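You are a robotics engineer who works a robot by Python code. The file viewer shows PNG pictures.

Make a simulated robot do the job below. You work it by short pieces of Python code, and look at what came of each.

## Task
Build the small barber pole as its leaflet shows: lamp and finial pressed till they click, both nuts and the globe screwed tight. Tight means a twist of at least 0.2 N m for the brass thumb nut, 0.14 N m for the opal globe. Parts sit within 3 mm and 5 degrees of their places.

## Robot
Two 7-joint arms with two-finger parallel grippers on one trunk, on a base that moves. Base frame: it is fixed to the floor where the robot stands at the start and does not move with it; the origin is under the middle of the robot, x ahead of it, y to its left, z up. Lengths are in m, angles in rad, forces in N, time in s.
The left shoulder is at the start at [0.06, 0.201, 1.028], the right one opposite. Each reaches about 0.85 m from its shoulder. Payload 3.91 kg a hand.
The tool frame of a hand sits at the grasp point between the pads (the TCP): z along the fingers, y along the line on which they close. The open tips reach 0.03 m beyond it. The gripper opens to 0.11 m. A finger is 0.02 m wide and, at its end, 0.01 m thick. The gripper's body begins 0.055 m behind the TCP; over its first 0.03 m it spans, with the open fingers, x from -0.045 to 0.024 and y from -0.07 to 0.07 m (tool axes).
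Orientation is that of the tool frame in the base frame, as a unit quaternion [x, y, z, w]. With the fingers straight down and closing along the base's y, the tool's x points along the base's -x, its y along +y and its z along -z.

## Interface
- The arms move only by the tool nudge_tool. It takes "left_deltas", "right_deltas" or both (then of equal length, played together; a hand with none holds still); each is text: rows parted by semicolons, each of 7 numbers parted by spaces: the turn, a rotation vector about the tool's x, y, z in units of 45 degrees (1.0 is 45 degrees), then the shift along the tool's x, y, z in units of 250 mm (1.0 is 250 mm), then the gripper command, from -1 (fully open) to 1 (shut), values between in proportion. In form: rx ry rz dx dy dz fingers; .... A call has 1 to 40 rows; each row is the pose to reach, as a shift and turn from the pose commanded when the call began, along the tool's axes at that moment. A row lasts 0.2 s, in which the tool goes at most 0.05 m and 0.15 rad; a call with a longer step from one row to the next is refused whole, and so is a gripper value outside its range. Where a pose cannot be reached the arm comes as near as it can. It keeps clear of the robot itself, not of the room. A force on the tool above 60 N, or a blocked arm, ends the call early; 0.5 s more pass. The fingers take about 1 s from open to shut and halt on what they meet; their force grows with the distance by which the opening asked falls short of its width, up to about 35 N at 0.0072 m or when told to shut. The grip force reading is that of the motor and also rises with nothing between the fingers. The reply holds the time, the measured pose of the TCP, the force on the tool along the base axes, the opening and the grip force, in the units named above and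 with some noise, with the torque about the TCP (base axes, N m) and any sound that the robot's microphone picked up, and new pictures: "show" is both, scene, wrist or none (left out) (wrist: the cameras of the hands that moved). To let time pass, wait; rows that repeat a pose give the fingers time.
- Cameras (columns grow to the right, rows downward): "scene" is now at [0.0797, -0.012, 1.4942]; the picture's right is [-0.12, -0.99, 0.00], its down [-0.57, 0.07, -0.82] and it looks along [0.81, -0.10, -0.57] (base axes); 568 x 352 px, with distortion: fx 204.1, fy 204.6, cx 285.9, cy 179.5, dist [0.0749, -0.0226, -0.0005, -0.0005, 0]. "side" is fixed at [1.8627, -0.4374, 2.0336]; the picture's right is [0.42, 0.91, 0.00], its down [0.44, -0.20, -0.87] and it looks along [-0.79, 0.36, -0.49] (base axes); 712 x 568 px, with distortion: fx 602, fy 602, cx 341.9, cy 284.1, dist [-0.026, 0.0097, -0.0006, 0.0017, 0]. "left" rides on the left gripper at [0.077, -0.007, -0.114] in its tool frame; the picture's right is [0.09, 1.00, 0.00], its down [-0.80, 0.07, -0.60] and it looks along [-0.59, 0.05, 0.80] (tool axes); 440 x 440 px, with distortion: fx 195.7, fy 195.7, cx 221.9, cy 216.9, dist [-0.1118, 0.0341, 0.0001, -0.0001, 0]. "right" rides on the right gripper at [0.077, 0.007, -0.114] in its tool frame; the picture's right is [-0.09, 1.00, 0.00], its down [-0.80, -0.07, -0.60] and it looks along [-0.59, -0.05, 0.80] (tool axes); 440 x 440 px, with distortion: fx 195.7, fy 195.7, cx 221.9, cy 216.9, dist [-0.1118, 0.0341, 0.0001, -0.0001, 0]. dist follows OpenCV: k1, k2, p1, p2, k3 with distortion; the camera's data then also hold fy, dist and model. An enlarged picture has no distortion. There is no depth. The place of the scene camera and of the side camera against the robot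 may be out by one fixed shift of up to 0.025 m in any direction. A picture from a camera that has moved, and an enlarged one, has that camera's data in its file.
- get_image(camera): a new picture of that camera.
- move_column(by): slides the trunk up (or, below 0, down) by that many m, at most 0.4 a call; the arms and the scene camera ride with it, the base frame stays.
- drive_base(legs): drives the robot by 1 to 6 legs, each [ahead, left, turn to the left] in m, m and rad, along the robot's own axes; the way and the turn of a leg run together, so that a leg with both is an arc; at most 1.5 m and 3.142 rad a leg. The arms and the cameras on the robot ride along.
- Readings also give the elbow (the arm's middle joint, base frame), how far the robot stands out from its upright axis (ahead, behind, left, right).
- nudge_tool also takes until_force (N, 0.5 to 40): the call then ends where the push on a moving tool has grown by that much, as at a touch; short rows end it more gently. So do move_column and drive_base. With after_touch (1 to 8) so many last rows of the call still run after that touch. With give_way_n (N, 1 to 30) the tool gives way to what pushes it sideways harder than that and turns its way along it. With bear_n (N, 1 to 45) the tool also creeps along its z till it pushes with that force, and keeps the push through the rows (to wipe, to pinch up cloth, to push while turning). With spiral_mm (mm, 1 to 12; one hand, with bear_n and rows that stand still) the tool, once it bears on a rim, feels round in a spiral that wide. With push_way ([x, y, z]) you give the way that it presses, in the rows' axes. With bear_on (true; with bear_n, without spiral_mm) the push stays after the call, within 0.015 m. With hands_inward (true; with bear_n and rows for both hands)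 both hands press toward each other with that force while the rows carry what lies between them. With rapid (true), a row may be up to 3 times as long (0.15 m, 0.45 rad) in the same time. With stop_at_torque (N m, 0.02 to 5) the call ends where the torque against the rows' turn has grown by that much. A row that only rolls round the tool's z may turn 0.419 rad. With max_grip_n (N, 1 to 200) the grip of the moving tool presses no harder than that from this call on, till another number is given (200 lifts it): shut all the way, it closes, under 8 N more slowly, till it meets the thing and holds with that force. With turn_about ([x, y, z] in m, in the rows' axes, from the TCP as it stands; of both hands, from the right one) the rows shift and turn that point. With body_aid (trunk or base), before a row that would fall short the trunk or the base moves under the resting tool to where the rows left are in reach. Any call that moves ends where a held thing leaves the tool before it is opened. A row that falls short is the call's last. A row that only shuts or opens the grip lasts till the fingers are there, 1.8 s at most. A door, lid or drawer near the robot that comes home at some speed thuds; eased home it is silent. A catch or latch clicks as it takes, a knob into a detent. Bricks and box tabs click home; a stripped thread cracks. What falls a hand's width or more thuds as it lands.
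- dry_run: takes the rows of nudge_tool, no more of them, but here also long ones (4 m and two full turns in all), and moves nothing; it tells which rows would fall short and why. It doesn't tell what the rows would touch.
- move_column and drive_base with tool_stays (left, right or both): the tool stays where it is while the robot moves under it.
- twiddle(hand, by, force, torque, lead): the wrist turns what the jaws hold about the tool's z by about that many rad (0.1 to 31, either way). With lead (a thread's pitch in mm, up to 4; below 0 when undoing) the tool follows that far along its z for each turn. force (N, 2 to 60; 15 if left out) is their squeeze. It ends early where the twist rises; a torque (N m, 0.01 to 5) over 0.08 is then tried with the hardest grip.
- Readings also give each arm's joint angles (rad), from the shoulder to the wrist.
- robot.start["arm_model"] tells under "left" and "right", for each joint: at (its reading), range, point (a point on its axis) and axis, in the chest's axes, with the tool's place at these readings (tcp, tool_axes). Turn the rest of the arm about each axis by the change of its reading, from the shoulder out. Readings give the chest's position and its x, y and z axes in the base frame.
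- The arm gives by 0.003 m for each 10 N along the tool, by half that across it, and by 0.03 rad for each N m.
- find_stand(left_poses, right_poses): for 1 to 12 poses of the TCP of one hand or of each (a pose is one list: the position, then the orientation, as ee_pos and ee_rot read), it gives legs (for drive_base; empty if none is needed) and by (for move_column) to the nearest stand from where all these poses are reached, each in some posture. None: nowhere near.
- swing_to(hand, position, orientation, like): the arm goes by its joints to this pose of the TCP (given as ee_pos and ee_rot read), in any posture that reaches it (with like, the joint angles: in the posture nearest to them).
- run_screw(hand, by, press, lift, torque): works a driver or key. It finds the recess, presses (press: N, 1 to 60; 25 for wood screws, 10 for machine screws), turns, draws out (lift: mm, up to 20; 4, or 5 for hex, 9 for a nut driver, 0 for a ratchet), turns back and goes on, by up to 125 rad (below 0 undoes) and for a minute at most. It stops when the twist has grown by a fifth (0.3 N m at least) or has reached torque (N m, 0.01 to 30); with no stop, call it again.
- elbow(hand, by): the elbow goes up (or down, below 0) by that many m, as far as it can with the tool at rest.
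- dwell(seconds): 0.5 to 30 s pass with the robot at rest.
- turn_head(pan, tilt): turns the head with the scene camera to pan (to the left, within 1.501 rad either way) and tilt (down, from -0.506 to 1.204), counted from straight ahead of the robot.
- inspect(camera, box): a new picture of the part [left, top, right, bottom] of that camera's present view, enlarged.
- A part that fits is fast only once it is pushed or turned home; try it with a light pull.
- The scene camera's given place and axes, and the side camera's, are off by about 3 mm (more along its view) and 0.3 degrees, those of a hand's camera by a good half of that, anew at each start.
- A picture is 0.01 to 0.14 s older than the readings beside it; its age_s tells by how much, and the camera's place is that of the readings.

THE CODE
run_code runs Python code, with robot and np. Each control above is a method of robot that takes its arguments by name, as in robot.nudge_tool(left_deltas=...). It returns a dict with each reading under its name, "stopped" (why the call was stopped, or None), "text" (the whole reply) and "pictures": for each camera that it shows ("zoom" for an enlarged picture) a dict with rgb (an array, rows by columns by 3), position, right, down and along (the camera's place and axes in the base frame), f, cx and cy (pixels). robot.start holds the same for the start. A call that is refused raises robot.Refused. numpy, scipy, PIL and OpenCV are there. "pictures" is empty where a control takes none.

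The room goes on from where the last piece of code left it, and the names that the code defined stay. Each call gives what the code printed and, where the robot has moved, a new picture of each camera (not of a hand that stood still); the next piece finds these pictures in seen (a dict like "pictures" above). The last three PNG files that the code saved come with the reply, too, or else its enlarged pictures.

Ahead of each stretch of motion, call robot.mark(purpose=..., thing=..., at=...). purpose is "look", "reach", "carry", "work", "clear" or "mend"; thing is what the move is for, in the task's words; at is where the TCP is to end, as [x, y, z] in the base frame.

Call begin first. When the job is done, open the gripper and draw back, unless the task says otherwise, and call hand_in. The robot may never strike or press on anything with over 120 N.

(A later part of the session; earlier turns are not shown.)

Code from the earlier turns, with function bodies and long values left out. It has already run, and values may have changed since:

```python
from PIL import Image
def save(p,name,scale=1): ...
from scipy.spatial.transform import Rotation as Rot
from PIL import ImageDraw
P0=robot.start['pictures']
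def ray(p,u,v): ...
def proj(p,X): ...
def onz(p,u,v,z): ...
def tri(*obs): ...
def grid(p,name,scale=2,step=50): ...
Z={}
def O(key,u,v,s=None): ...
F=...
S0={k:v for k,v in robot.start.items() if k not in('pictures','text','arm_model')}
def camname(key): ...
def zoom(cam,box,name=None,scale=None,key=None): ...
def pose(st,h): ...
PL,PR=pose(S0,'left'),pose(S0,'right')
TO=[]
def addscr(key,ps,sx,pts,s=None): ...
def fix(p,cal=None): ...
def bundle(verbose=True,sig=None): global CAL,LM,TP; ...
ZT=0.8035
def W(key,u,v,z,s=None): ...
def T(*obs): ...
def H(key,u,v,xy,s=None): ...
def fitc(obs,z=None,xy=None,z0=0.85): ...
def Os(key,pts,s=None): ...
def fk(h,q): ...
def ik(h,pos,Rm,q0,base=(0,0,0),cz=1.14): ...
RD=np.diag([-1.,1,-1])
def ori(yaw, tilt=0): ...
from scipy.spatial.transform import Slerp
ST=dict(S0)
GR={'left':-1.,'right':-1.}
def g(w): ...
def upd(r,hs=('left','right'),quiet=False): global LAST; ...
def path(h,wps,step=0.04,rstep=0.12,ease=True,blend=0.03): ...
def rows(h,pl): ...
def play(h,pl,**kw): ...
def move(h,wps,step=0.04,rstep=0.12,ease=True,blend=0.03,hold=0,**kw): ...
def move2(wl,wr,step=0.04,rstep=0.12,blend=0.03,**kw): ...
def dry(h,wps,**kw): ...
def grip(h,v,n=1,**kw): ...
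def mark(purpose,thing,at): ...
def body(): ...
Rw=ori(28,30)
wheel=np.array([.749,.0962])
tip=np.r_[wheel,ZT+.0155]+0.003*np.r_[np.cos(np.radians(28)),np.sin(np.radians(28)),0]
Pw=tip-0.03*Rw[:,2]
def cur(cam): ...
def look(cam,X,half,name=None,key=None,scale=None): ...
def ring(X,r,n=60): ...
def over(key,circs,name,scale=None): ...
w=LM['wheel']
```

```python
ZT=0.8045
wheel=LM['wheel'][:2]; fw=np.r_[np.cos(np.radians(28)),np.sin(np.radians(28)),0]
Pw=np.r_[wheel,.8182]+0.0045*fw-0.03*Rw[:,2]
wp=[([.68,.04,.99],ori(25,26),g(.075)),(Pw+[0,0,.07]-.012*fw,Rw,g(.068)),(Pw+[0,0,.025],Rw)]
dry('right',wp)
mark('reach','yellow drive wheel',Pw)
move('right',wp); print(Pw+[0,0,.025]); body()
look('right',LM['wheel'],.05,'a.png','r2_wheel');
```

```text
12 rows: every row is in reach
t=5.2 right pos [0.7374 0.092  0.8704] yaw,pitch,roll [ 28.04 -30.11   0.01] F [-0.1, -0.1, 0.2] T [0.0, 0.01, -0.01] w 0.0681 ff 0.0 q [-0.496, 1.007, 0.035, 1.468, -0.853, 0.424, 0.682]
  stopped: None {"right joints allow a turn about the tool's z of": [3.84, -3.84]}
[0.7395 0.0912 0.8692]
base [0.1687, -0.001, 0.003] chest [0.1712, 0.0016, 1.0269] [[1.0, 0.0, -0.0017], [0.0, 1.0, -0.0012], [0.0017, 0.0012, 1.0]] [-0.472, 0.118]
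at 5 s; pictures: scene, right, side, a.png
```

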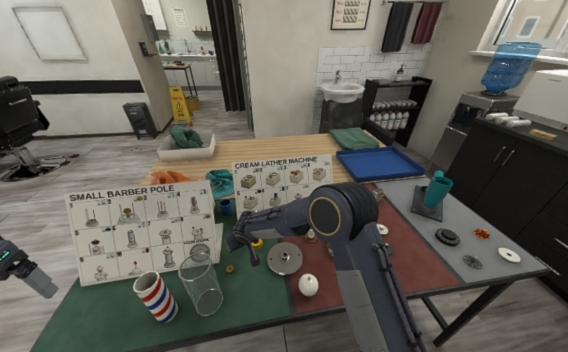

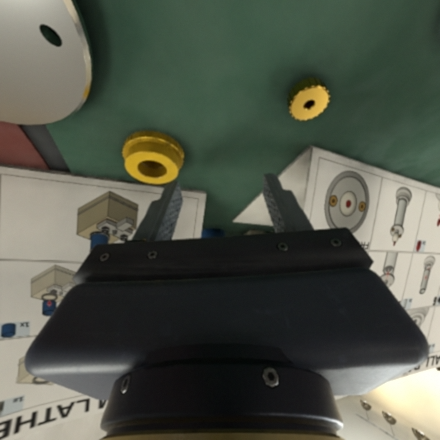

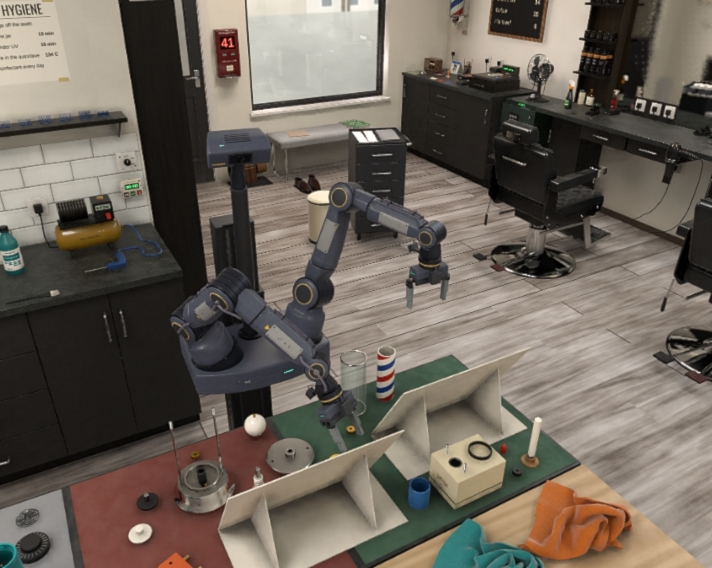

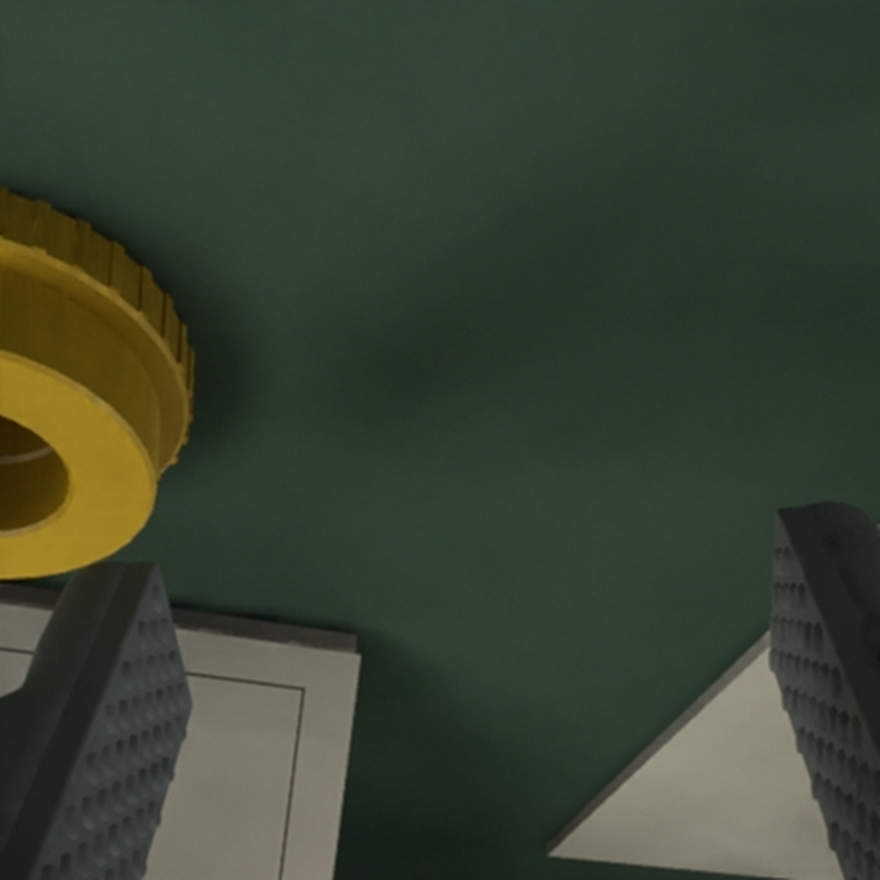

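```python
print(LAST['text'])
p=cur('right'); X=onz(fix(p),153,168,.8242); print(X, onz(fix(p),310,102,.8185), onz(fix(p),51,37,.8176))
look('right',X,.045,'a.png','r2_wheel')
look('scene',[.66,-.25,.92],.2,'b.png','c2_all')
look('right',LM['nutL'],.03,'c.png','r2_nut');
```

```text
t: 5.2
left_ee_pos: [0.5096, 0.4682, 1.0948]
left_ee_rot: [0.0, 1.0, -0.001, -0.001]
left_force: [0.1, 0.3, 0.0]
left_ft_torque: [-0.01, 0.01, 0.03]
left_gripper_width: 0.1099
left_finger_force: 0.1
left_joint angles: [0.543, 0.019, 0.033, 1.52, -0.307, 1.435, -0.492]
left_elbow: [0.2326, 0.3169, 1.3449]
right_ee_pos: [0.7374, 0.092, 0.8704]
right_ee_rot: [-0.234, 0.937, 0.063, 0.252]
right_force: [-0.1, -0.1, 0.2]
right_ft_torque: [0.0, 0.01, -0.01]
right_gripper_width: 0.0681
right_finger_force: 0.0
right_joint angles: [-0.496, 1.007, 0.035, 1.468, -0.853, 0.424, 0.682]
right_elbow: [0.4791, -0.1346, 1.2447]
right joints allow a turn about the tool's z of: [3.84, -3.84]
trunk travel left (down, up): [-0.472, 0.118]
robot x, y, heading: [0.1687, -0.001, 0.003]
stands out: [0.61, 0.287, 0.538, 0.295]
chest position: [0.1712, 0.0016, 1.0269]
chest axes: [[1.0, 0.0, -0.0017], [0.0, 1.0, -0.0012], [0.0017, 0.0012, 1.0]]
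head pan, tilt: [-0.119, 0.609]
[0.7698 0.0441 0.8242] [0.672  0.129  0.8185] [ 0.6933 -0.0115  0.8176]
at 5 s; pictures: a.png, b.png, c.png
```

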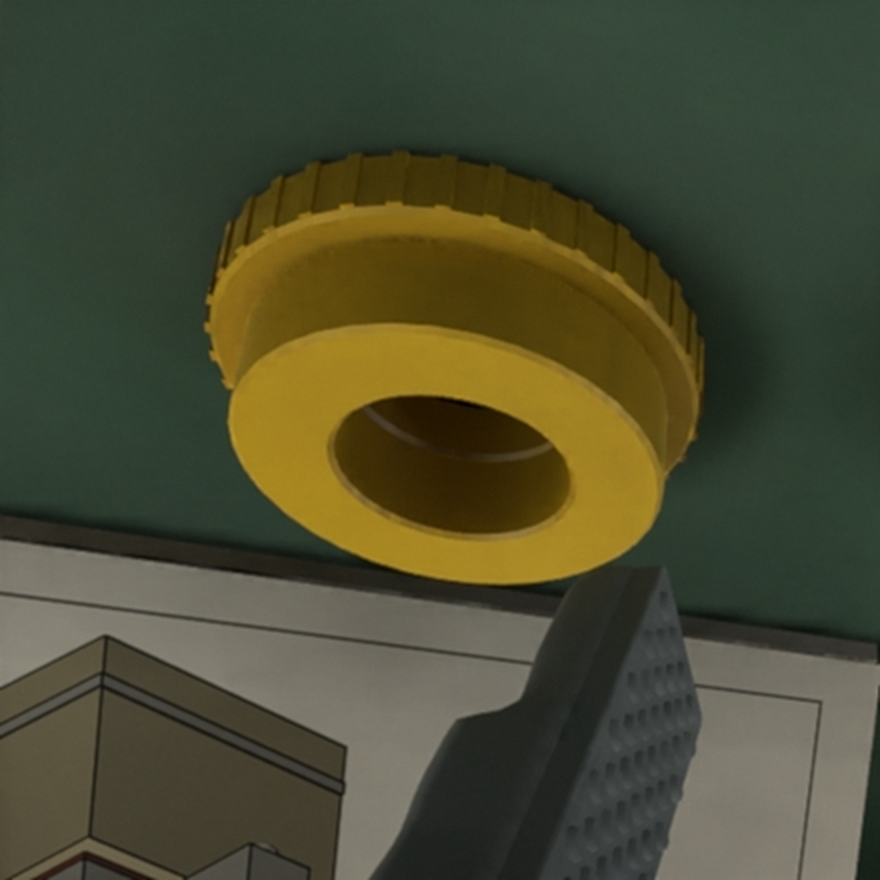

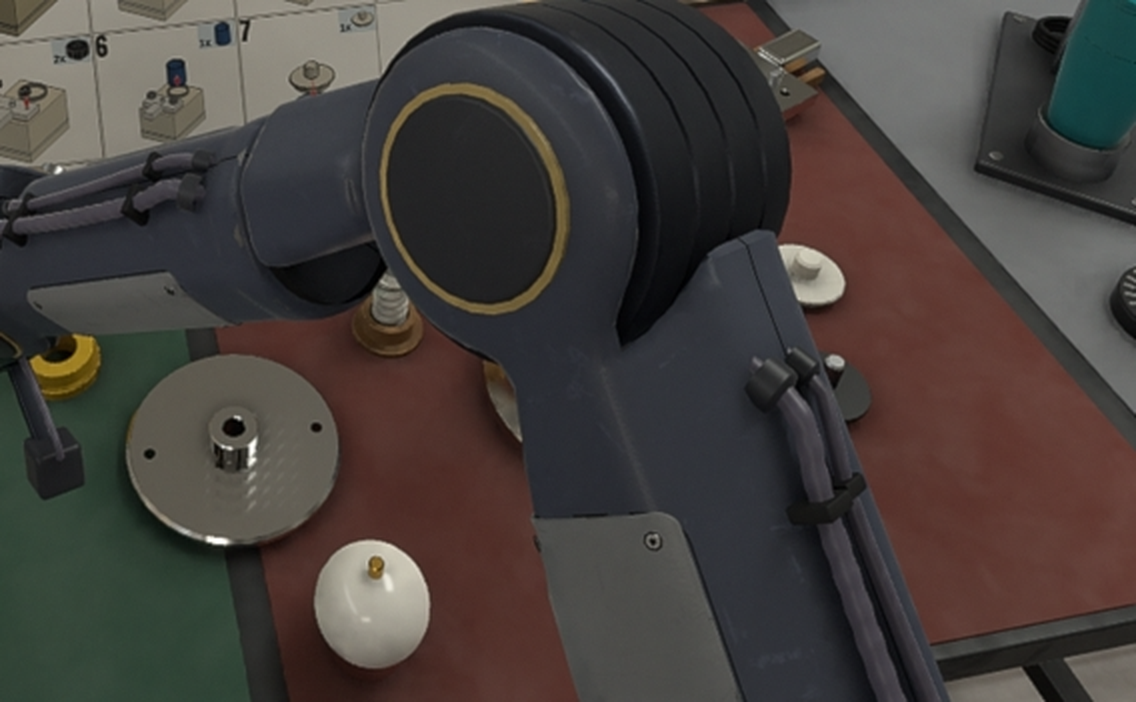

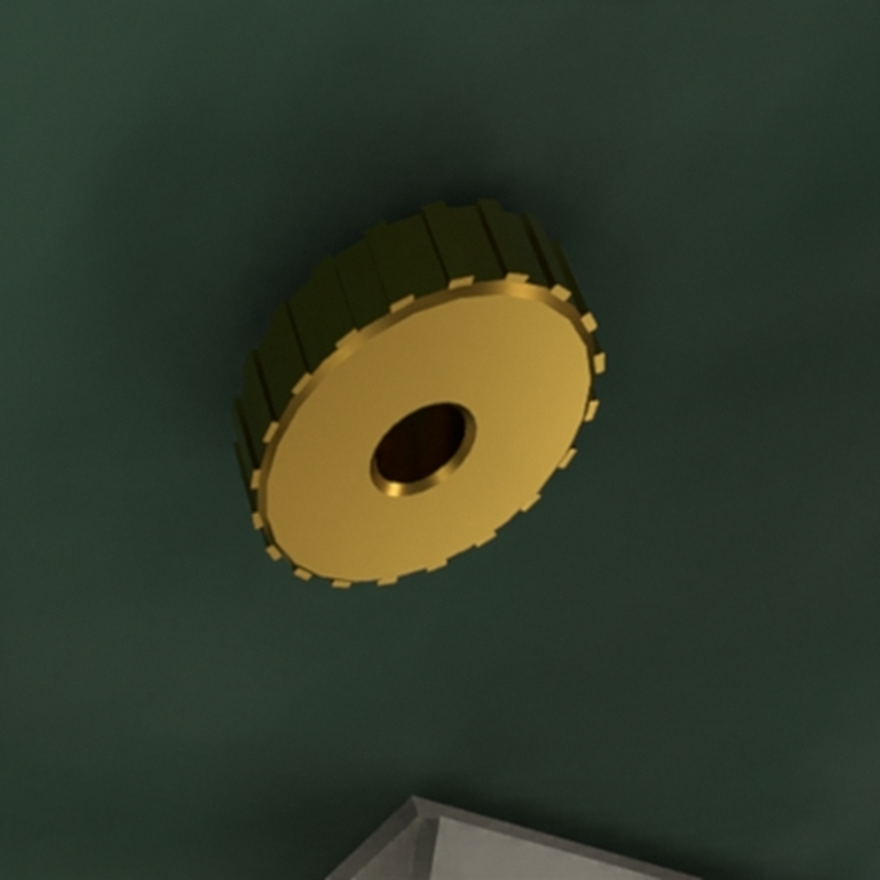

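```python
def camT(p):
    R=np.stack([p['right'],p['down'],p['along']],1); U,_,V=np.linalg.svd(R); return np.array(p['position']),U@V
PAIRS={'left':[(camT(P0['left']),PL)],'right':[(camT(P0['right']),PR)]}
PAIRS['right'].append((camT(Z['r1_base']),(np.array([0.5816,-0.1717,1.074]),Rot.from_euler('ZYX',[-.11,.34,-.11],degrees=True).as_matrix()@RD)))
def rawpose(st,h): return np.array(st[h+'_ee_pos']),Rot.from_quat(st[h+'_ee_rot']).as_matrix()
for h in PAIRS: PAIRS[h].append((camT(cur(h)),rawpose(ST,h)))
MT={}
def mount(h):
    Rm=Rot.from_matrix(np.array([R.T@Rc for (tc,Rc),(t,R) in PAIRS[h]])).mean().as_matrix()
    ts=np.array([(Rc@Rm.T).T@(tc-t) for (tc,Rc),(t,R) in PAIRS[h]])
    nom=np.array([.077,.007 if h=='right' else -.007,-.114])
    MT[h]=((ts.sum(0)+3*nom)/(len(ts)+3),Rm); return ts
for h in PAIRS: print(mount(h),MT[h])
def toolof(p,h):
    tc,Rc=camT(p); tm,Rm=MT[h]; R=Rc@Rm.T; return tc-R@tm,R
def pose(st,h): return toolof(cur(h),h)
def upd(r,hs=('left','right'),quiet=False):
    global LAST
    LAST=r
    for k,v in r.items():
        if k not in('pictures','text'): ST[k]=v
    for h in ('left','right'):
        if h+'_ee_pos' in r: PAIRS[h].append((camT(cur(h)),rawpose(r,h))); mount(h)
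    if not quiet:
        for h in hs:
            t,R=pose(ST,h); e=Rot.from_matrix(R@RD.T).as_euler('ZYX',degrees=True)
            print(f"t={ST['t']} {h} pos",t,'ypr',e.round(2),'F',ST[h+'_force'],'T',ST[h+'_ft_torque'],'w',ST[h+'_gripper_width'],'ff',ST[h+'_finger_force'],'q',ST[h+'_joint angles'])
        ex={k:v for k,v in r.items() if k not in S0 and k not in('pictures','text') and 'allow a turn' not in k}
        if r.get('stopped') or ex: print('  stopped:',r.get('stopped'),ex)
    return r
print(pose(ST,'right')[0])
def retool():
    global TO
    TO=[(o,toolof(P0['left' if ps[0][1]>0 else 'right'],'left' if ps[0][1]>0 else 'right'),k,sx,sy,s) for o,ps,k,sx,sy,s in TO]
retool()
F['nutL'].append(O('r2_nut',423,449))
bundle(1)
print('wheel',fitc(Os('r2_wheel',[(228,420),(270,350),(390,323),(540,358),(640,435),(663,495),(620,558),(500,584),(350,552),(260,487)]),z=LM['wheel'][2]))
print('wheel hole',fitc(Os('r2_wheel',[(328,447),(355,408),(430,393),(530,422),(575,485),(548,526),(470,541),(370,510)]),z=LM['wheel'][2]))
print(W('r2_nut',423,449,LM['nutL'][2]))
```

```text
[[ 0.0764 -0.0056 -0.1133]
 [ 0.0772 -0.0067 -0.1155]] (array([ 0.0769, -0.0067, -0.1142]), array([[ 0.088 , -0.8006, -0.5928],
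       [ 0.9961,  0.0711,  0.0518],
       [ 0.0007, -0.595 ,  0.8037]]))
[[ 0.0775  0.0068 -0.1153]
 [ 0.0783  0.0078 -0.1142]
 [ 0.0779  0.0073 -0.1141]] (array([ 0.0774,  0.0072, -0.1143]), array([[-0.0865, -0.7999, -0.5939],
       [ 0.9963, -0.0692, -0.0518],
       [ 0.0003, -0.5962,  0.8029]]))
[0.7371 0.092  0.8701]
cost 17.713450439599015 {'s': array([-0.0068, -0.0017, -0.0043]), 'scene': array([-0.0009,  0.0009,  0.0011, -0.006 ,  0.001 , -0.0013]), 'side': array([-0.0008, -0.0005, -0.0036, -0.0016,  0.0007,  0.002 ]), 'left': array([ 0.0009, -0.0013,  0.0009,  0.0017, -0.0014,  0.0007]), 'right': array([-0.    ,  0.0014, -0.0018, -0.0001, -0.0017,  0.0018])} [ 0.023   0.0461  0.0253 -0.0645  0.0093  0.0606  0.0298]
nutR [ 0.5862 -0.3033  0.8177] [0.6 0.4 0.8]
globe_c [ 0.5731 -0.1237  0.8446] [0.5 0.3 0.8]
globe_tip [ 0.5725 -0.1237  0.8834] [0.5 0.3 0.8]
plate_hub [ 0.6966 -0.0648  0.8304] [0.6 0.4 0.8]
plate_hL [ 0.6934 -0.0128  0.8167] [0.5 0.4 0.8]
plate_hR [ 0.6998 -0.1169  0.8167] [0.5 0.4 0.8]
nutL [0.6739 0.1305 0.8176] [0.4 0.4 0.8]
wheel [0.7491 0.0958 0.823 ] [0.5 0.5 0.9]
glass_bot [0.5804 0.1836 0.804 ] [0.5 0.5 0.8]
glass_top [0.5807 0.1835 0.99  ] [0.5 0.5 0.8]
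drum_top [0.5689 0.2995 0.971 ] [0.6 0.6 0.8]
redcorner [ 0.5166 -0.0799  0.8016] [0.6 0.4 0.9]
greencorner [ 0.5156 -0.0591  0.8016] [0.5 0.4 0.9]
cap_pin [ 0.6946 -0.4492  0.8375] [0.6 0.4 1. ]
socket [ 0.7147 -0.3092  0.878 ] [0.6 0.4 0.9]
pinion [ 0.746  -0.3072  0.8609] [0.5 0.4 0.9]
rodR [ 0.717  -0.3607  1.0649] [0.6 0.4 0.9]
wheel (array([0.7738, 0.0427, 0.823 , 0.023 ]), np.float64(0.22))
wheel hole (array([0.7742, 0.0427, 0.823 , 0.0133]), np.float64(0.15))
[0.6738 0.1305 0.8176]
at 5 s; pictures: none, as the robot has not moved
```

```python
wheel=np.array([.7736,.0428]); Rw=ori(22,30); fw=np.r_[np.cos(np.radians(22)),np.sin(np.radians(22)),0]
Pw=np.r_[wheel,.8176]+0.0045*fw-0.03*Rw[:,2]
mark('reach','yellow drive wheel',Pw)
move('right',[(Pw+[0,0,.022],Rw),(Pw,Rw)],step=.015,blend=.006); print(Pw)
look('right',np.r_[wheel,.82],.05,'a.png','r3_wheel');
```

```text
t=6.9 right pos [0.7642 0.0387 0.8445] ypr [ 21.98 -30.43   0.25] F [0.5, -0.3, -0.6] T [-0.05, -0.01, -0.01] w 0.0681 ff 0.0 q [-0.422, 1.025, -0.031, 1.478, -0.894, 0.349, 0.745]
[0.7639 0.0389 0.8436]
at 7 s; pictures: scene, right, side, a.png
```

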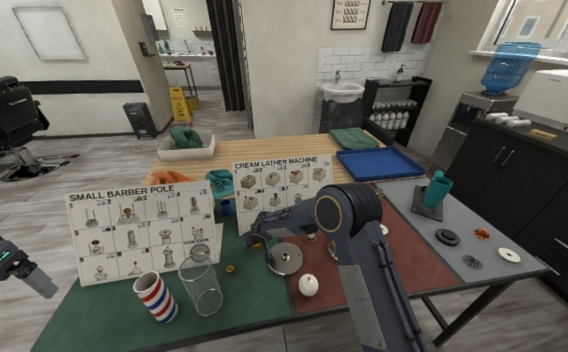

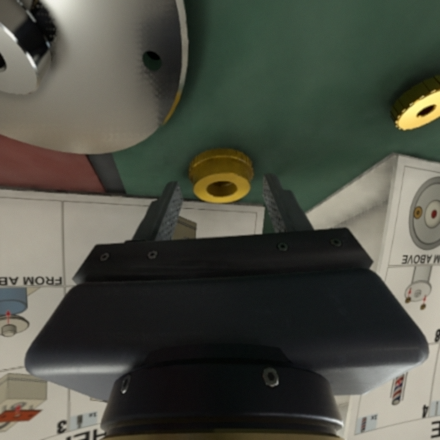

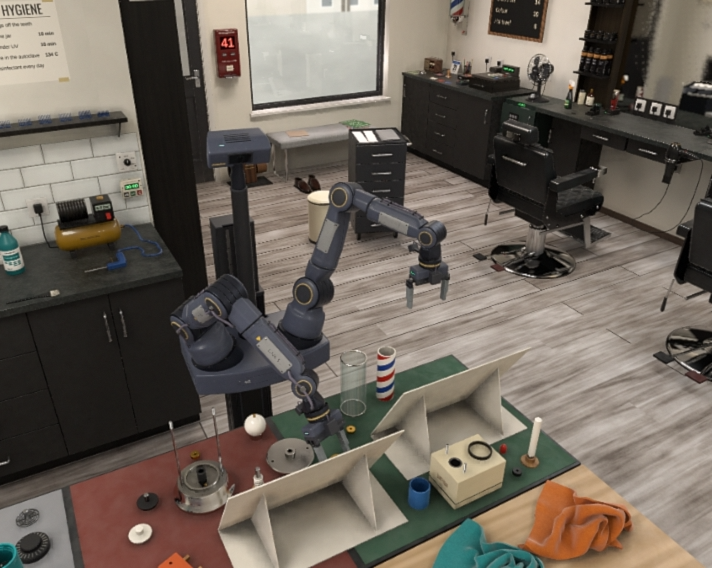

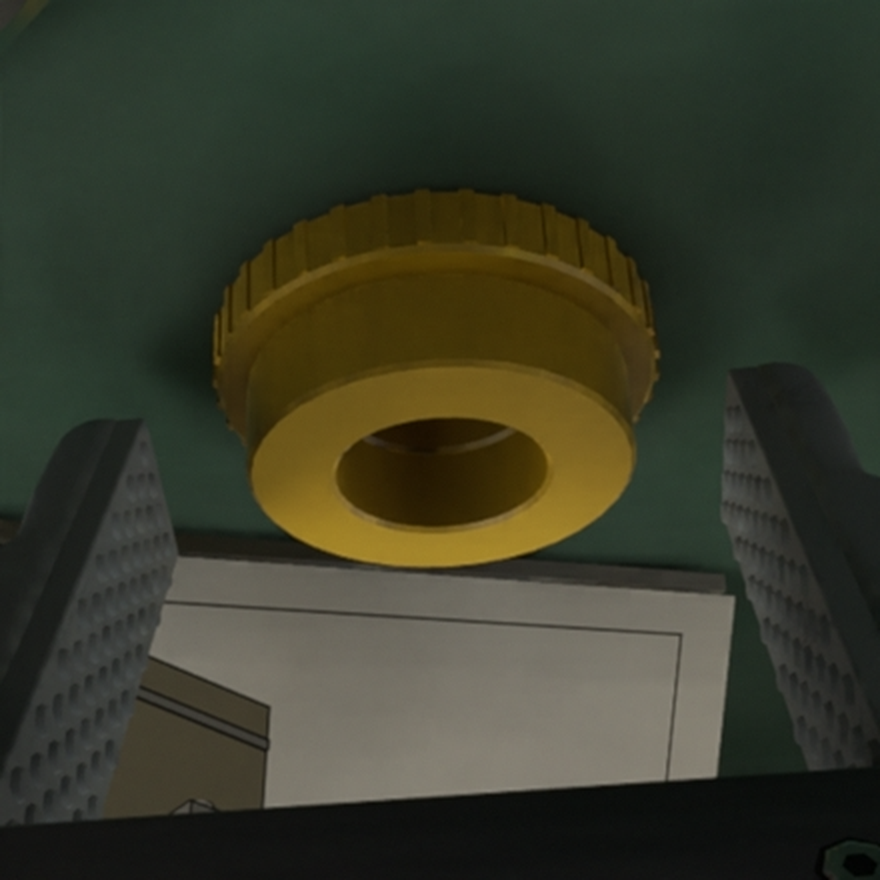

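```python
top3=Os('r3_wheel',[(250,475),(290,408),(370,370),(460,359),(570,381),(637,452),(600,520),(520,556),(420,567),(310,541)])
top2=Os('r2_wheel',[(228,420),(270,350),(390,323),(540,358),(640,435),(663,495),(620,558),(500,584),(350,552),(260,487)])
for z in (.822,.823,.824,.825): print(fitc(top3,z=z))
c,_=fitc(top2+top3,z0=.823); print(c,_)
t,R=pose(ST,'right')
print('top centre in tool',R.T@(c[:3]-t),'hub bottom in tool',R.T@(c[:3]-[0,0,.012]-t))
print('lowest corner',t+R@[.01,0,.03])
```

```text
(array([0.7765, 0.0443, 0.822 , 0.0235]), np.float64(0.24))
(array([0.7749, 0.0437, 0.823 , 0.0232]), np.float64(0.24))
(array([0.7734, 0.0432, 0.824 , 0.0229]), np.float64(0.23))
(array([0.7718, 0.0426, 0.825 , 0.0226]), np.float64(0.23))
[0.7707 0.0425 0.8255 0.0225] 0.32
top centre in tool [0.0032 0.001  0.0202] hub bottom in tool [0.0093 0.0009 0.0306]
lowest corner [0.7703 0.0413 0.8136]
at 7 s; pictures: none, as the robot has not moved
```

```python
grip('right',1,max_grip_n=25)
t,R=pose(ST,'right')
wt=R.T@(np.array([.7734,.0432,.824])-t); wt[1]=0; wax=R.T@np.array([0,0,1.]); print(wt,wax)
SOCK=np.array([.7149,-.3085,.8782])
Rp=Rot.from_euler('z',2.7-22,degrees=True).as_matrix()@R
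Pp=SOCK+[0,0,.020+.008]-Rp@wt
if 0.04<ST['right_gripper_width']<0.05:
    wp=[(t+[-.005,0,.07],R),([.63,-.16,.97],Rot.from_euler('z',-12,degrees=True).as_matrix()@R),([.625,-.312,.945],Rp),(Pp+[-.03,-.001,.006],Rp),(Pp,Rp)]
    dry('right',wp,step=.035)
    mark('carry','yellow drive wheel',Pp-[0,0,.032])
    move('right',wp,step=.035); print(Pp)
    look('right',SOCK+[0,0,.005],.05,'a.png','r4'); look('side',SOCK+[0,0,.01],.07,'b.png','s4')
```

```text
t=8.8 right pos [0.7648 0.0388 0.844 ] ypr [ 21.91 -30.02  -0.  ] F [0.2, 0.0, 0.0] T [-0.02, 0.02, 0.01] w 0.0447 ff 20.8 q [-0.421, 1.026, -0.024, 1.471, -0.89, 0.363, 0.738]
  stopped: None {'left_mean force': [0.03, 0.0, -0.02], 'right_mean force': [0.03, 0.07, -0.15]}
[0.0017 0.     0.0221] [-0.5003 -0.     -0.8659]
17 rows: every row is in reach
t=12.7 right pos [ 0.7063 -0.309   0.9265] ypr [  2.94 -30.06  -0.13] F [0.4, -1.3, 0.2] T [-0.04, -0.02, -0.01] w 0.0447 ff 20.8 q [0.182, 0.429, -0.035, 1.829, -0.482, 0.33, 0.058]
[ 0.7053 -0.3089  0.9262]
at 13 s; pictures: scene, right, side, a.png, b.png
```

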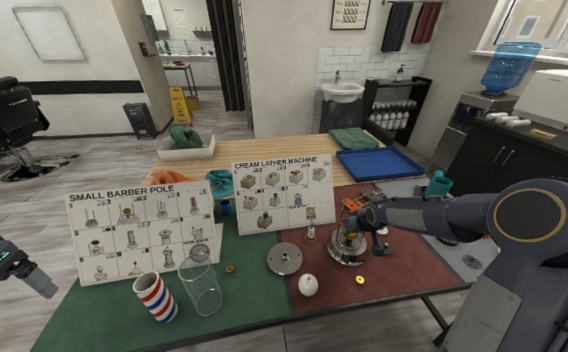

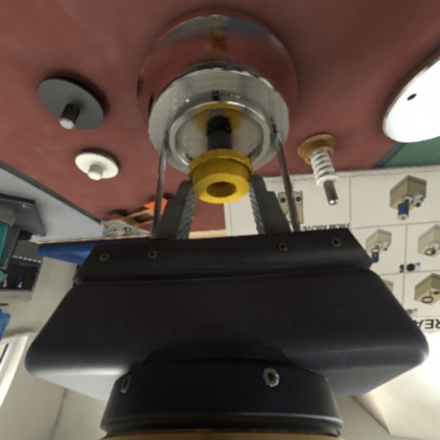

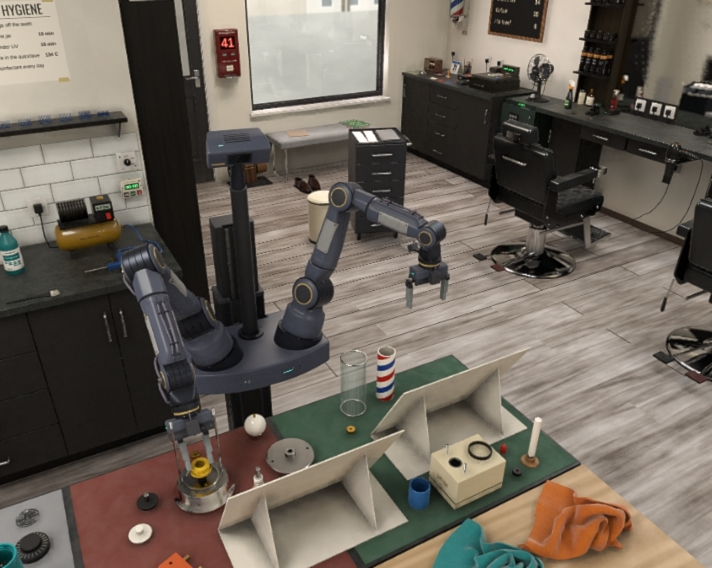

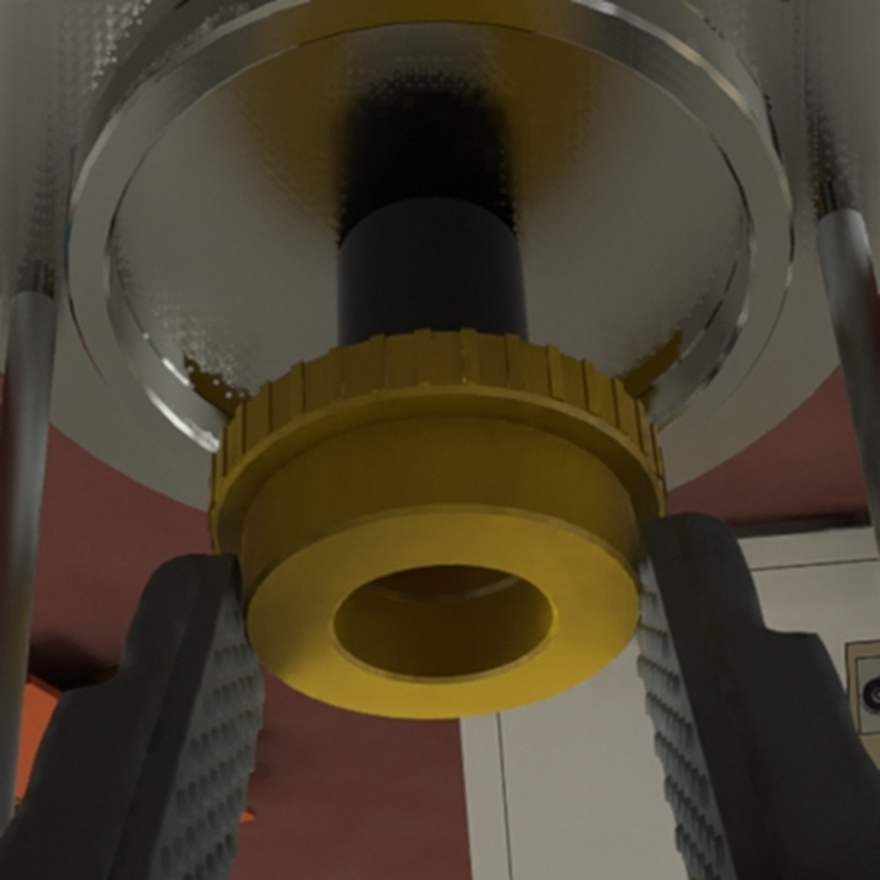

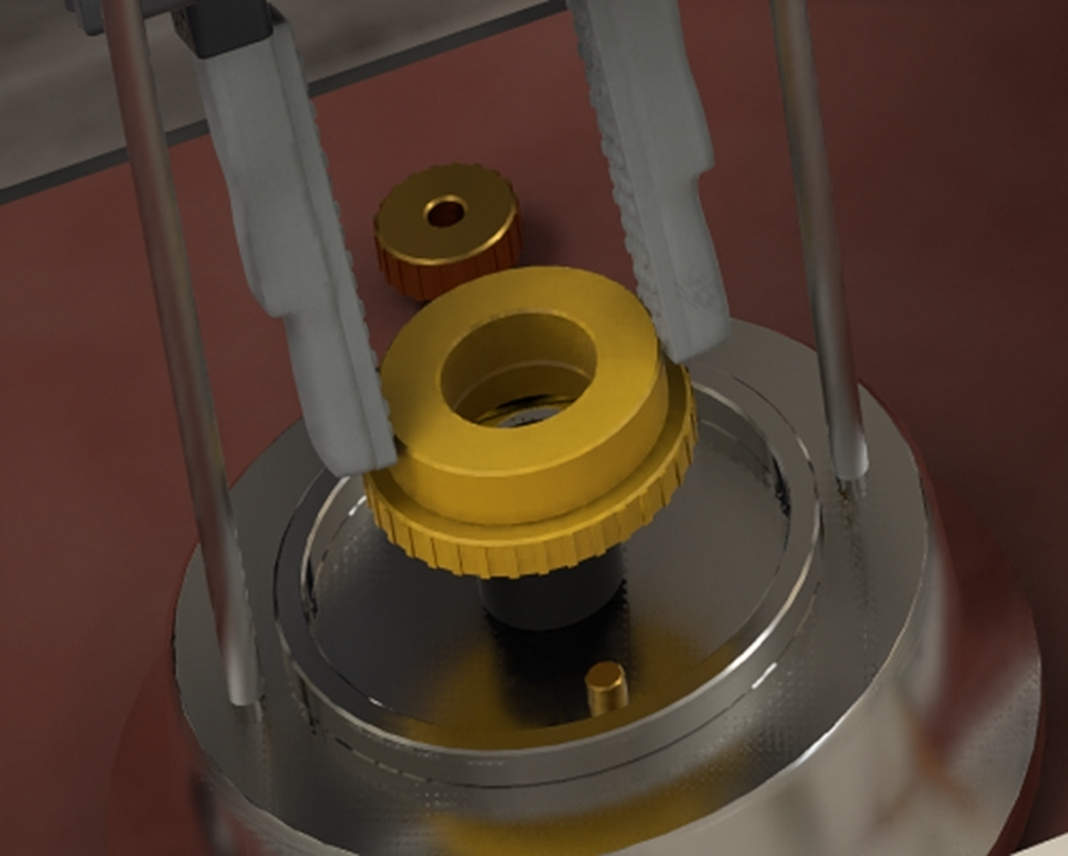

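```python
wtop=Os('r4',[(247,622),(290,552),(370,514),(455,504),(570,526),(640,598),(605,665),(520,708),(425,719),(310,690)])+Os('s4',[(380,385),(410,320),(470,279),(550,266),(625,290),(659,350),(625,418),(560,462),(480,476),(410,448)])
print('wheel',fitc(wtop,z0=.906))
print('hole',fitc(Os('r4',[(331,627),(360,584),(445,562),(530,580),(558,618),(525,665),(440,684),(360,667)])+Os('s4',[(440,380),(470,330),(530,310),(585,328),(598,360),(565,411),(505,430),(455,412)]),z0=.906))
print('sock bot',fitc(Os('r4',[(342,243),(375,210),(430,196),(480,207),(514,236)])+Os('s4',[(485,605),(505,624),(540,630),(585,619),(618,590)]),z0=.854))
print('ring out',fitc(Os('r4',[(68,260),(90,150),(170,55),(620,20),(740,110),(792,220)])+Os('s4',[(275,600),(310,690),(400,741),(500,752),(640,726),(760,650),(820,520),(780,420)]),z0=.86))
print('rod feet',T(O('r4',34,305),O('s4',244,696)),T(O('r4',841,223),O('s4',851,468)))
print('old sock',W('s_base',543,504,.878),W('s4',606,674,.861),W('s_base',574.5,598,.861))
```

```text
wheel (array([ 0.7179, -0.3092,  0.9051,  0.0229]), np.float64(0.55))
hole (array([ 0.7183, -0.3092,  0.9052,  0.0132]), np.float64(0.45))
sock bot (array([ 0.715 , -0.3089,  0.8544,  0.0123]), np.float64(0.25))
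ring out (array([ 0.7152, -0.3091,  0.8608,  0.0447]), np.float64(0.54))
rod feet (array([ 0.7183, -0.3613,  0.8528]), array([0.0006, 0.0006])) (array([ 0.7115, -0.2567,  0.853 ]), array([0.0006, 0.0006]))
old sock [ 0.7146 -0.3092  0.878 ] [ 0.7465 -0.307   0.861 ] [ 0.746  -0.3073  0.861 ]
at 13 s; pictures: none, as the robot has not moved
```

```python
t,R=pose(ST,'right')
p1=t+[-.003,.0002,-.003]; p2=t+[-.003,.0002,-.033]
move('right',[(p1,R),(p2,R)],step=.004,ease=False,blend=0,until_force=4); print(p2)
look('right',SOCK+[0,0,.0],.05,'a.png','r5'); look('side',SOCK+[0,0,.0],.07,'b.png','s5');
```

```text
t=14.7 right pos [ 0.7028 -0.3087  0.8945] ypr [  2.91 -30.16  -0.12] F [1.2, -0.2, 2.3] T [0.0, 0.04, 0.01] w 0.0447 ff 20.6 q [0.173, 0.489, -0.086, 1.862, -0.51, 0.227, 0.082]
[ 0.7033 -0.3088  0.8935]
at 15 s; pictures: scene, right, side, a.png, b.png
```

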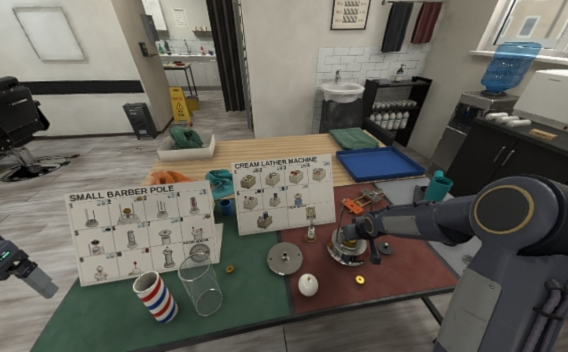

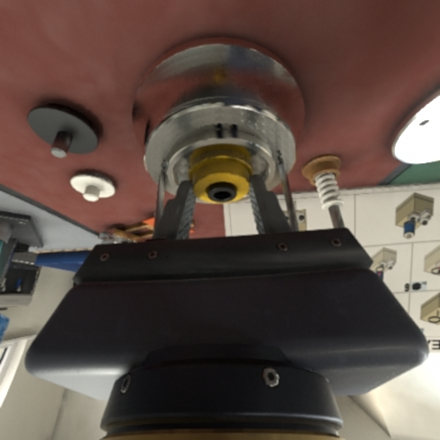

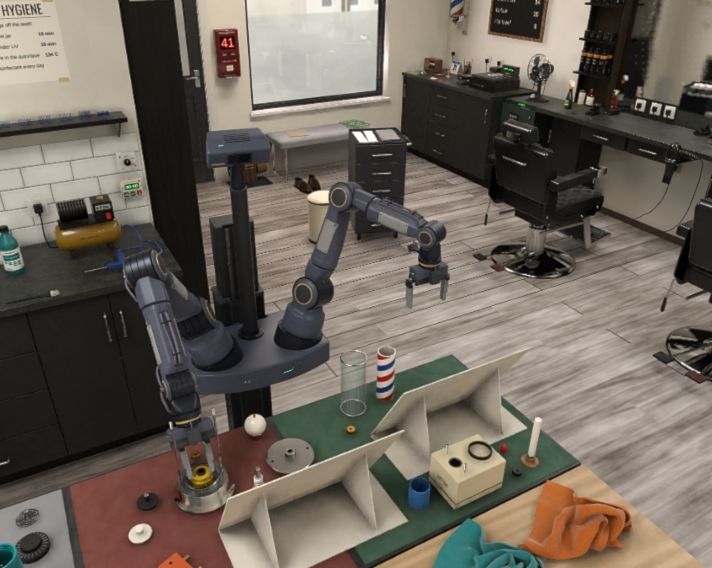

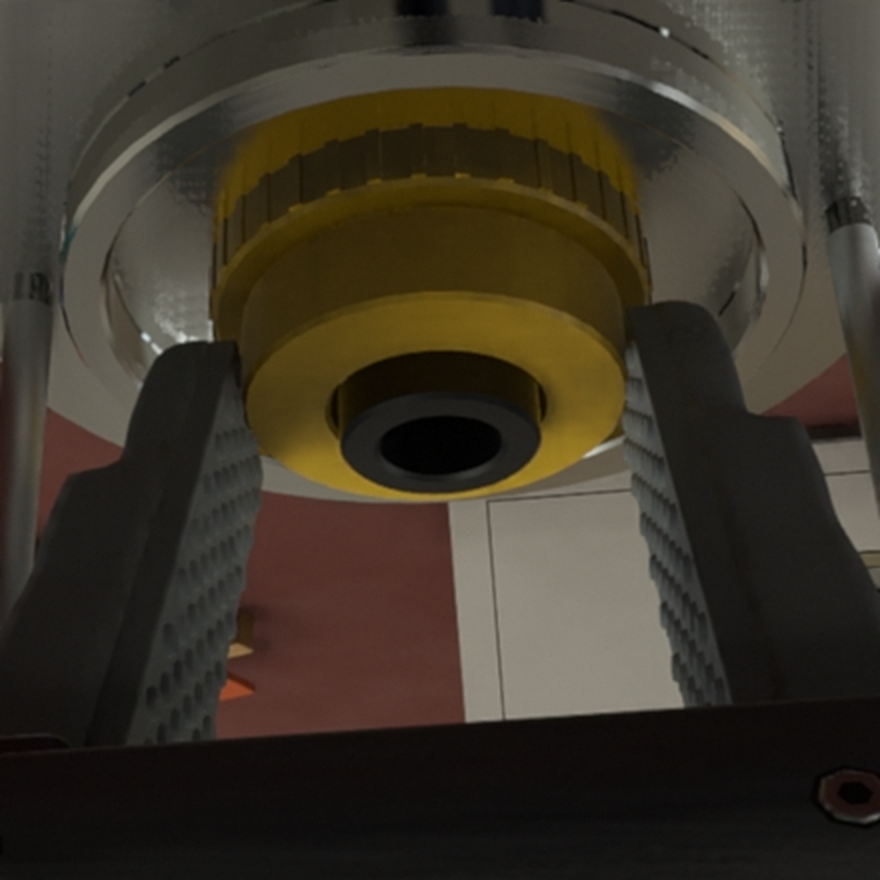

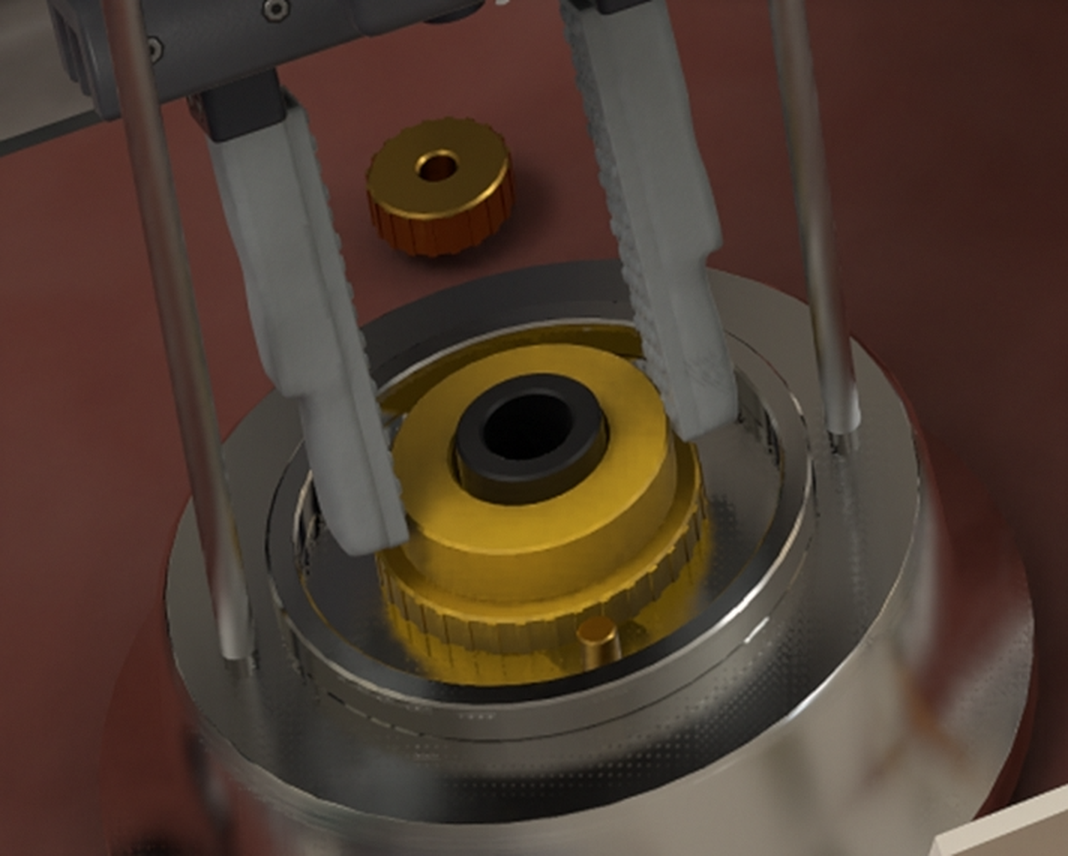

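```python
t,R=pose(ST,'right')
Pt=np.array([.54,-.22,1.07])
print('chair',onz(fix(P0['side']),665,350,0),onz(fix(P0['side']),530,275,0))
mark('clear','yellow drive wheel',Pt)
grip('right',g(.058))
move('right',[(t-.06*R[:,2],R),([.61,-.29,1.01],ori(6,20)),(Pt,ori(15,0),g(.05))])
look('side',SOCK,.07,'b.png','s6')
mark('reach','lamp',[.981,.527,.95])
upd(robot.move_column(by=0.10)); body()
look('scene',[.716,-.3075,.95],.14,'a.png','c6');
```

```text
chair [0.0574 2.4466 0.    ] [-1.0001  2.3445  0.    ]
t=16.1 right pos [ 0.7029 -0.3092  0.8928] ypr [  2.61 -30.19   0.39] F [-0.6, -0.4, -0.2] T [-0.02, -0.03, 0.01] w 0.0579 ff 0.0 q [0.19, 0.492, -0.068, 1.862, -0.501, 0.225, 0.072]
  stopped: None {'left_mean force': [-0.2, 0.2, -0.29], 'right_mean force': [0.08, -0.29, 1.02]}
t=18.4 right pos [ 0.5409 -0.2184  1.0692] ypr [14.7   0.09 -0.11] F [0.2, -0.1, -0.2] T [0.03, -0.02, -0.02] w 0.0503 ff 0.0 q [-0.056, 0.065, 0.173, 1.833, -0.363, 1.34, 0.07]
t=20.2 left pos [0.5095 0.4673 1.195 ] ypr [ 0.03  0.09 -0.06] F [0.4, 0.7, -1.1] T [0.0, 0.0, -0.03] w 0.1099 ff 0.0 q [0.559, 0.023, 0.049, 1.517, -0.309, 1.435, -0.492]
t=20.2 right pos [ 0.5395 -0.2187  1.17  ] ypr [14.69  0.06 -0.16] F [-0.5, 0.1, 0.9] T [0.0, 0.02, 0.03] w 0.0503 ff 0.1 q [0.003, 0.066, 0.23, 1.831, -0.367, 1.342, 0.073]
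base [0.1687, -0.001, 0.003] chest [0.1704, -0.0002, 1.1273] [[1.0, 0.0, -0.0011], [0.0, 1.0, -0.0004], [0.0011, 0.0004, 1.0]] [-0.572, 0.018]
at 20 s; pictures: scene, right, left, side, b.png, a.png
```

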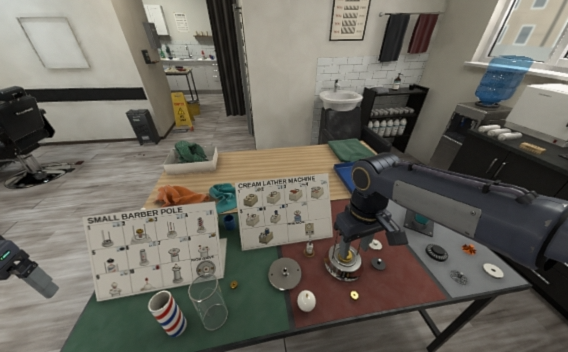

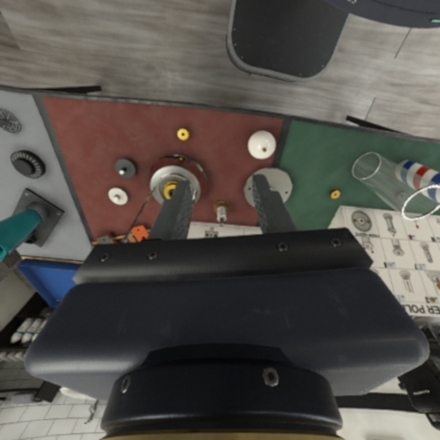

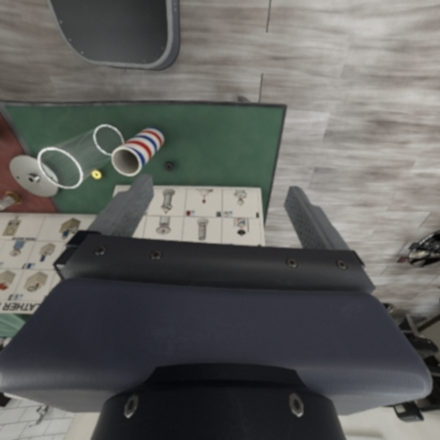

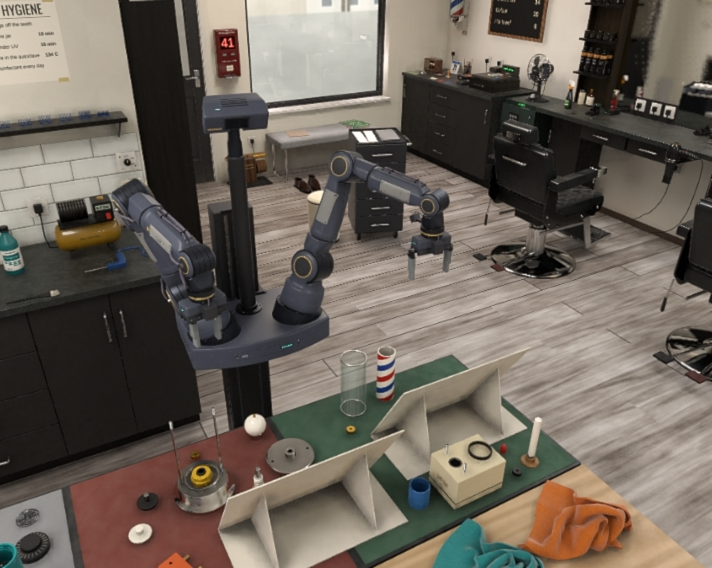

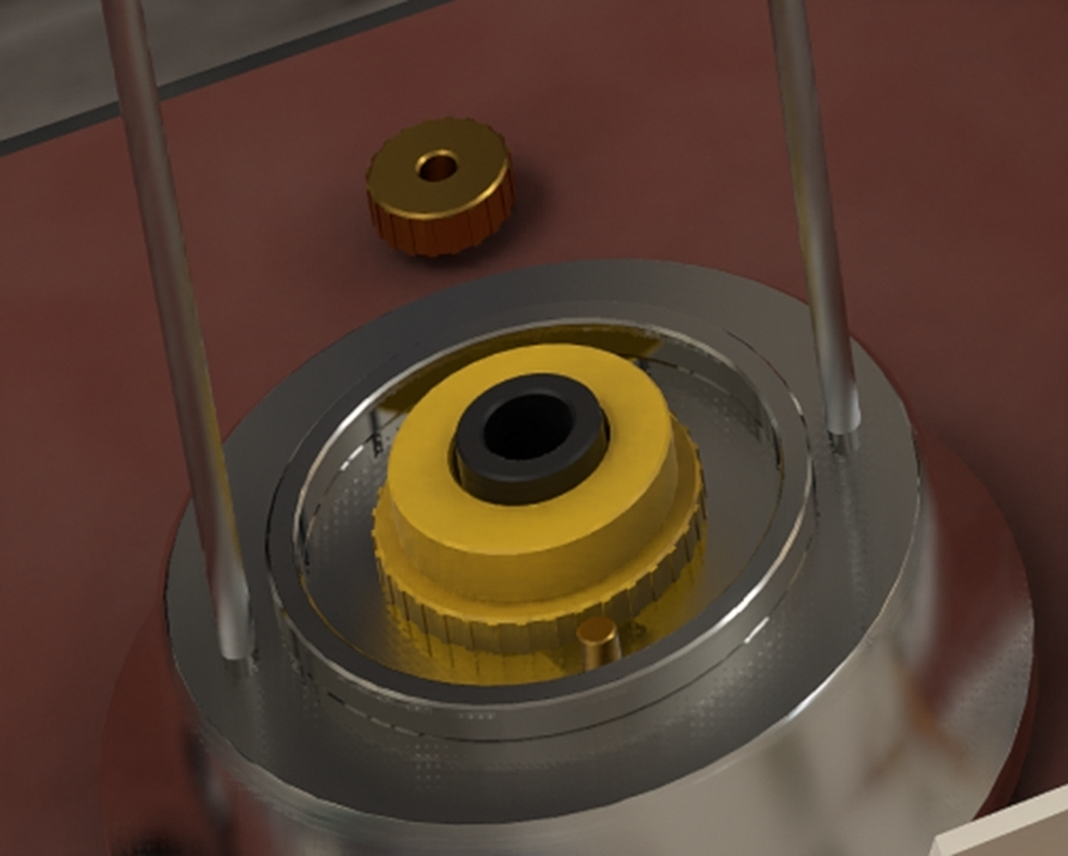

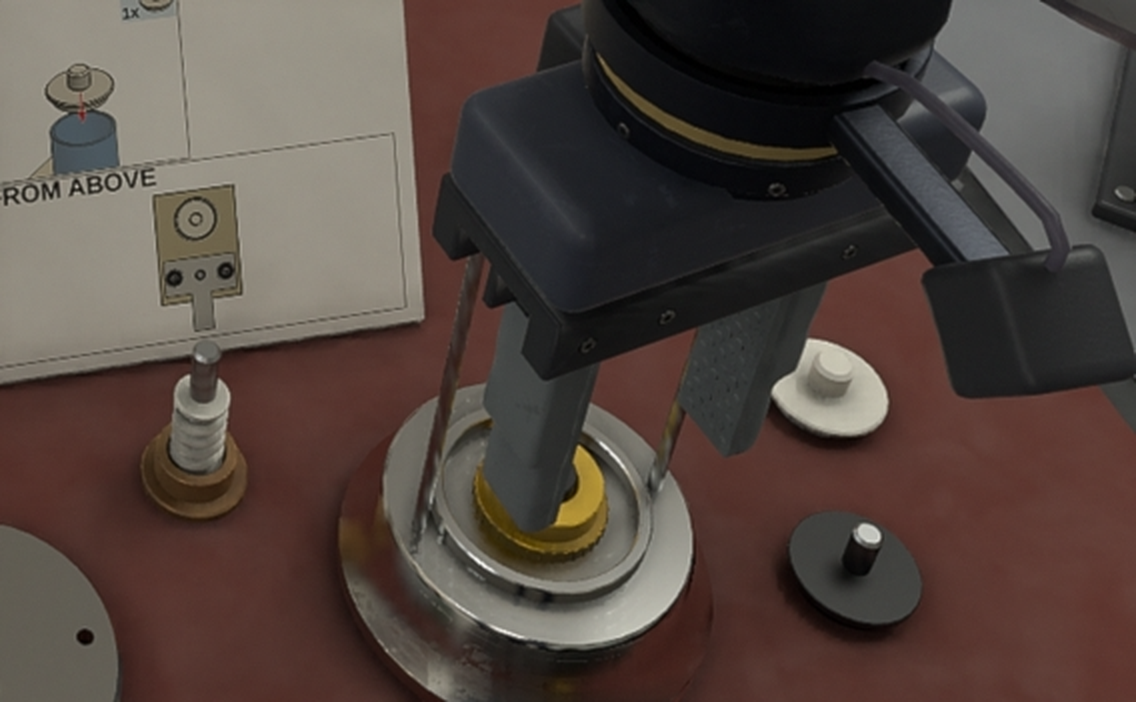

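```python
def arcleg(dx,dy,th):
    if abs(th)<1e-6: return [dx,dy,0.]
    M=np.array([[np.sin(th),np.cos(th)-1],[1-np.cos(th),np.sin(th)]])/th
    a,l=np.linalg.solve(M,[dx,dy]); return [float(a),float(l),th]
legs=[[-0.01,0.82,0],arcleg(.53,.165,-1.05)]; print(legs)
mark('reach','lamp',[.981,.527,.95])
upd(robot.drive_base(legs=legs)); body()
look('scene',[.96,.51,.87],.12,'a.png','c7'); look('side',[.96,.51,.87],.1,'b.png','s7');
```

```text
[[-0.01, 0.82, 0], [0.3937623493132661, 0.4278045521446961, -1.05]]
t=27.8 left pos [1.262  0.9271 1.1946] ypr [-59.93   0.06  -0.1 ] F [0.6, -0.5, -0.3] T [-0.03, -0.01, -0.01] w 0.1099 ff 0.1 q [0.559, 0.023, 0.049, 1.517, -0.309, 1.435, -0.492]
t=27.8 right pos [0.6841 0.5568 1.1698] ypr [-45.28  -0.    -0.1 ] F [-0.2, 0.1, 0.5] T [0.01, 0.0, 0.02] w 0.0503 ff 0.1 q [0.002, 0.065, 0.232, 1.831, -0.367, 1.344, 0.072]
  stopped: None {'cut short': 'leg 2'}
base [0.6859, 0.9887, -1.045] chest [0.689, 0.9866, 1.1282] [[0.5004, -0.8658, -0.0013], [0.8658, 0.5004, -0.0006], [0.0011, -0.0009, 1.0]] [-0.572, 0.018]
at 28 s; pictures: scene, right, left, side, a.png, b.png
```

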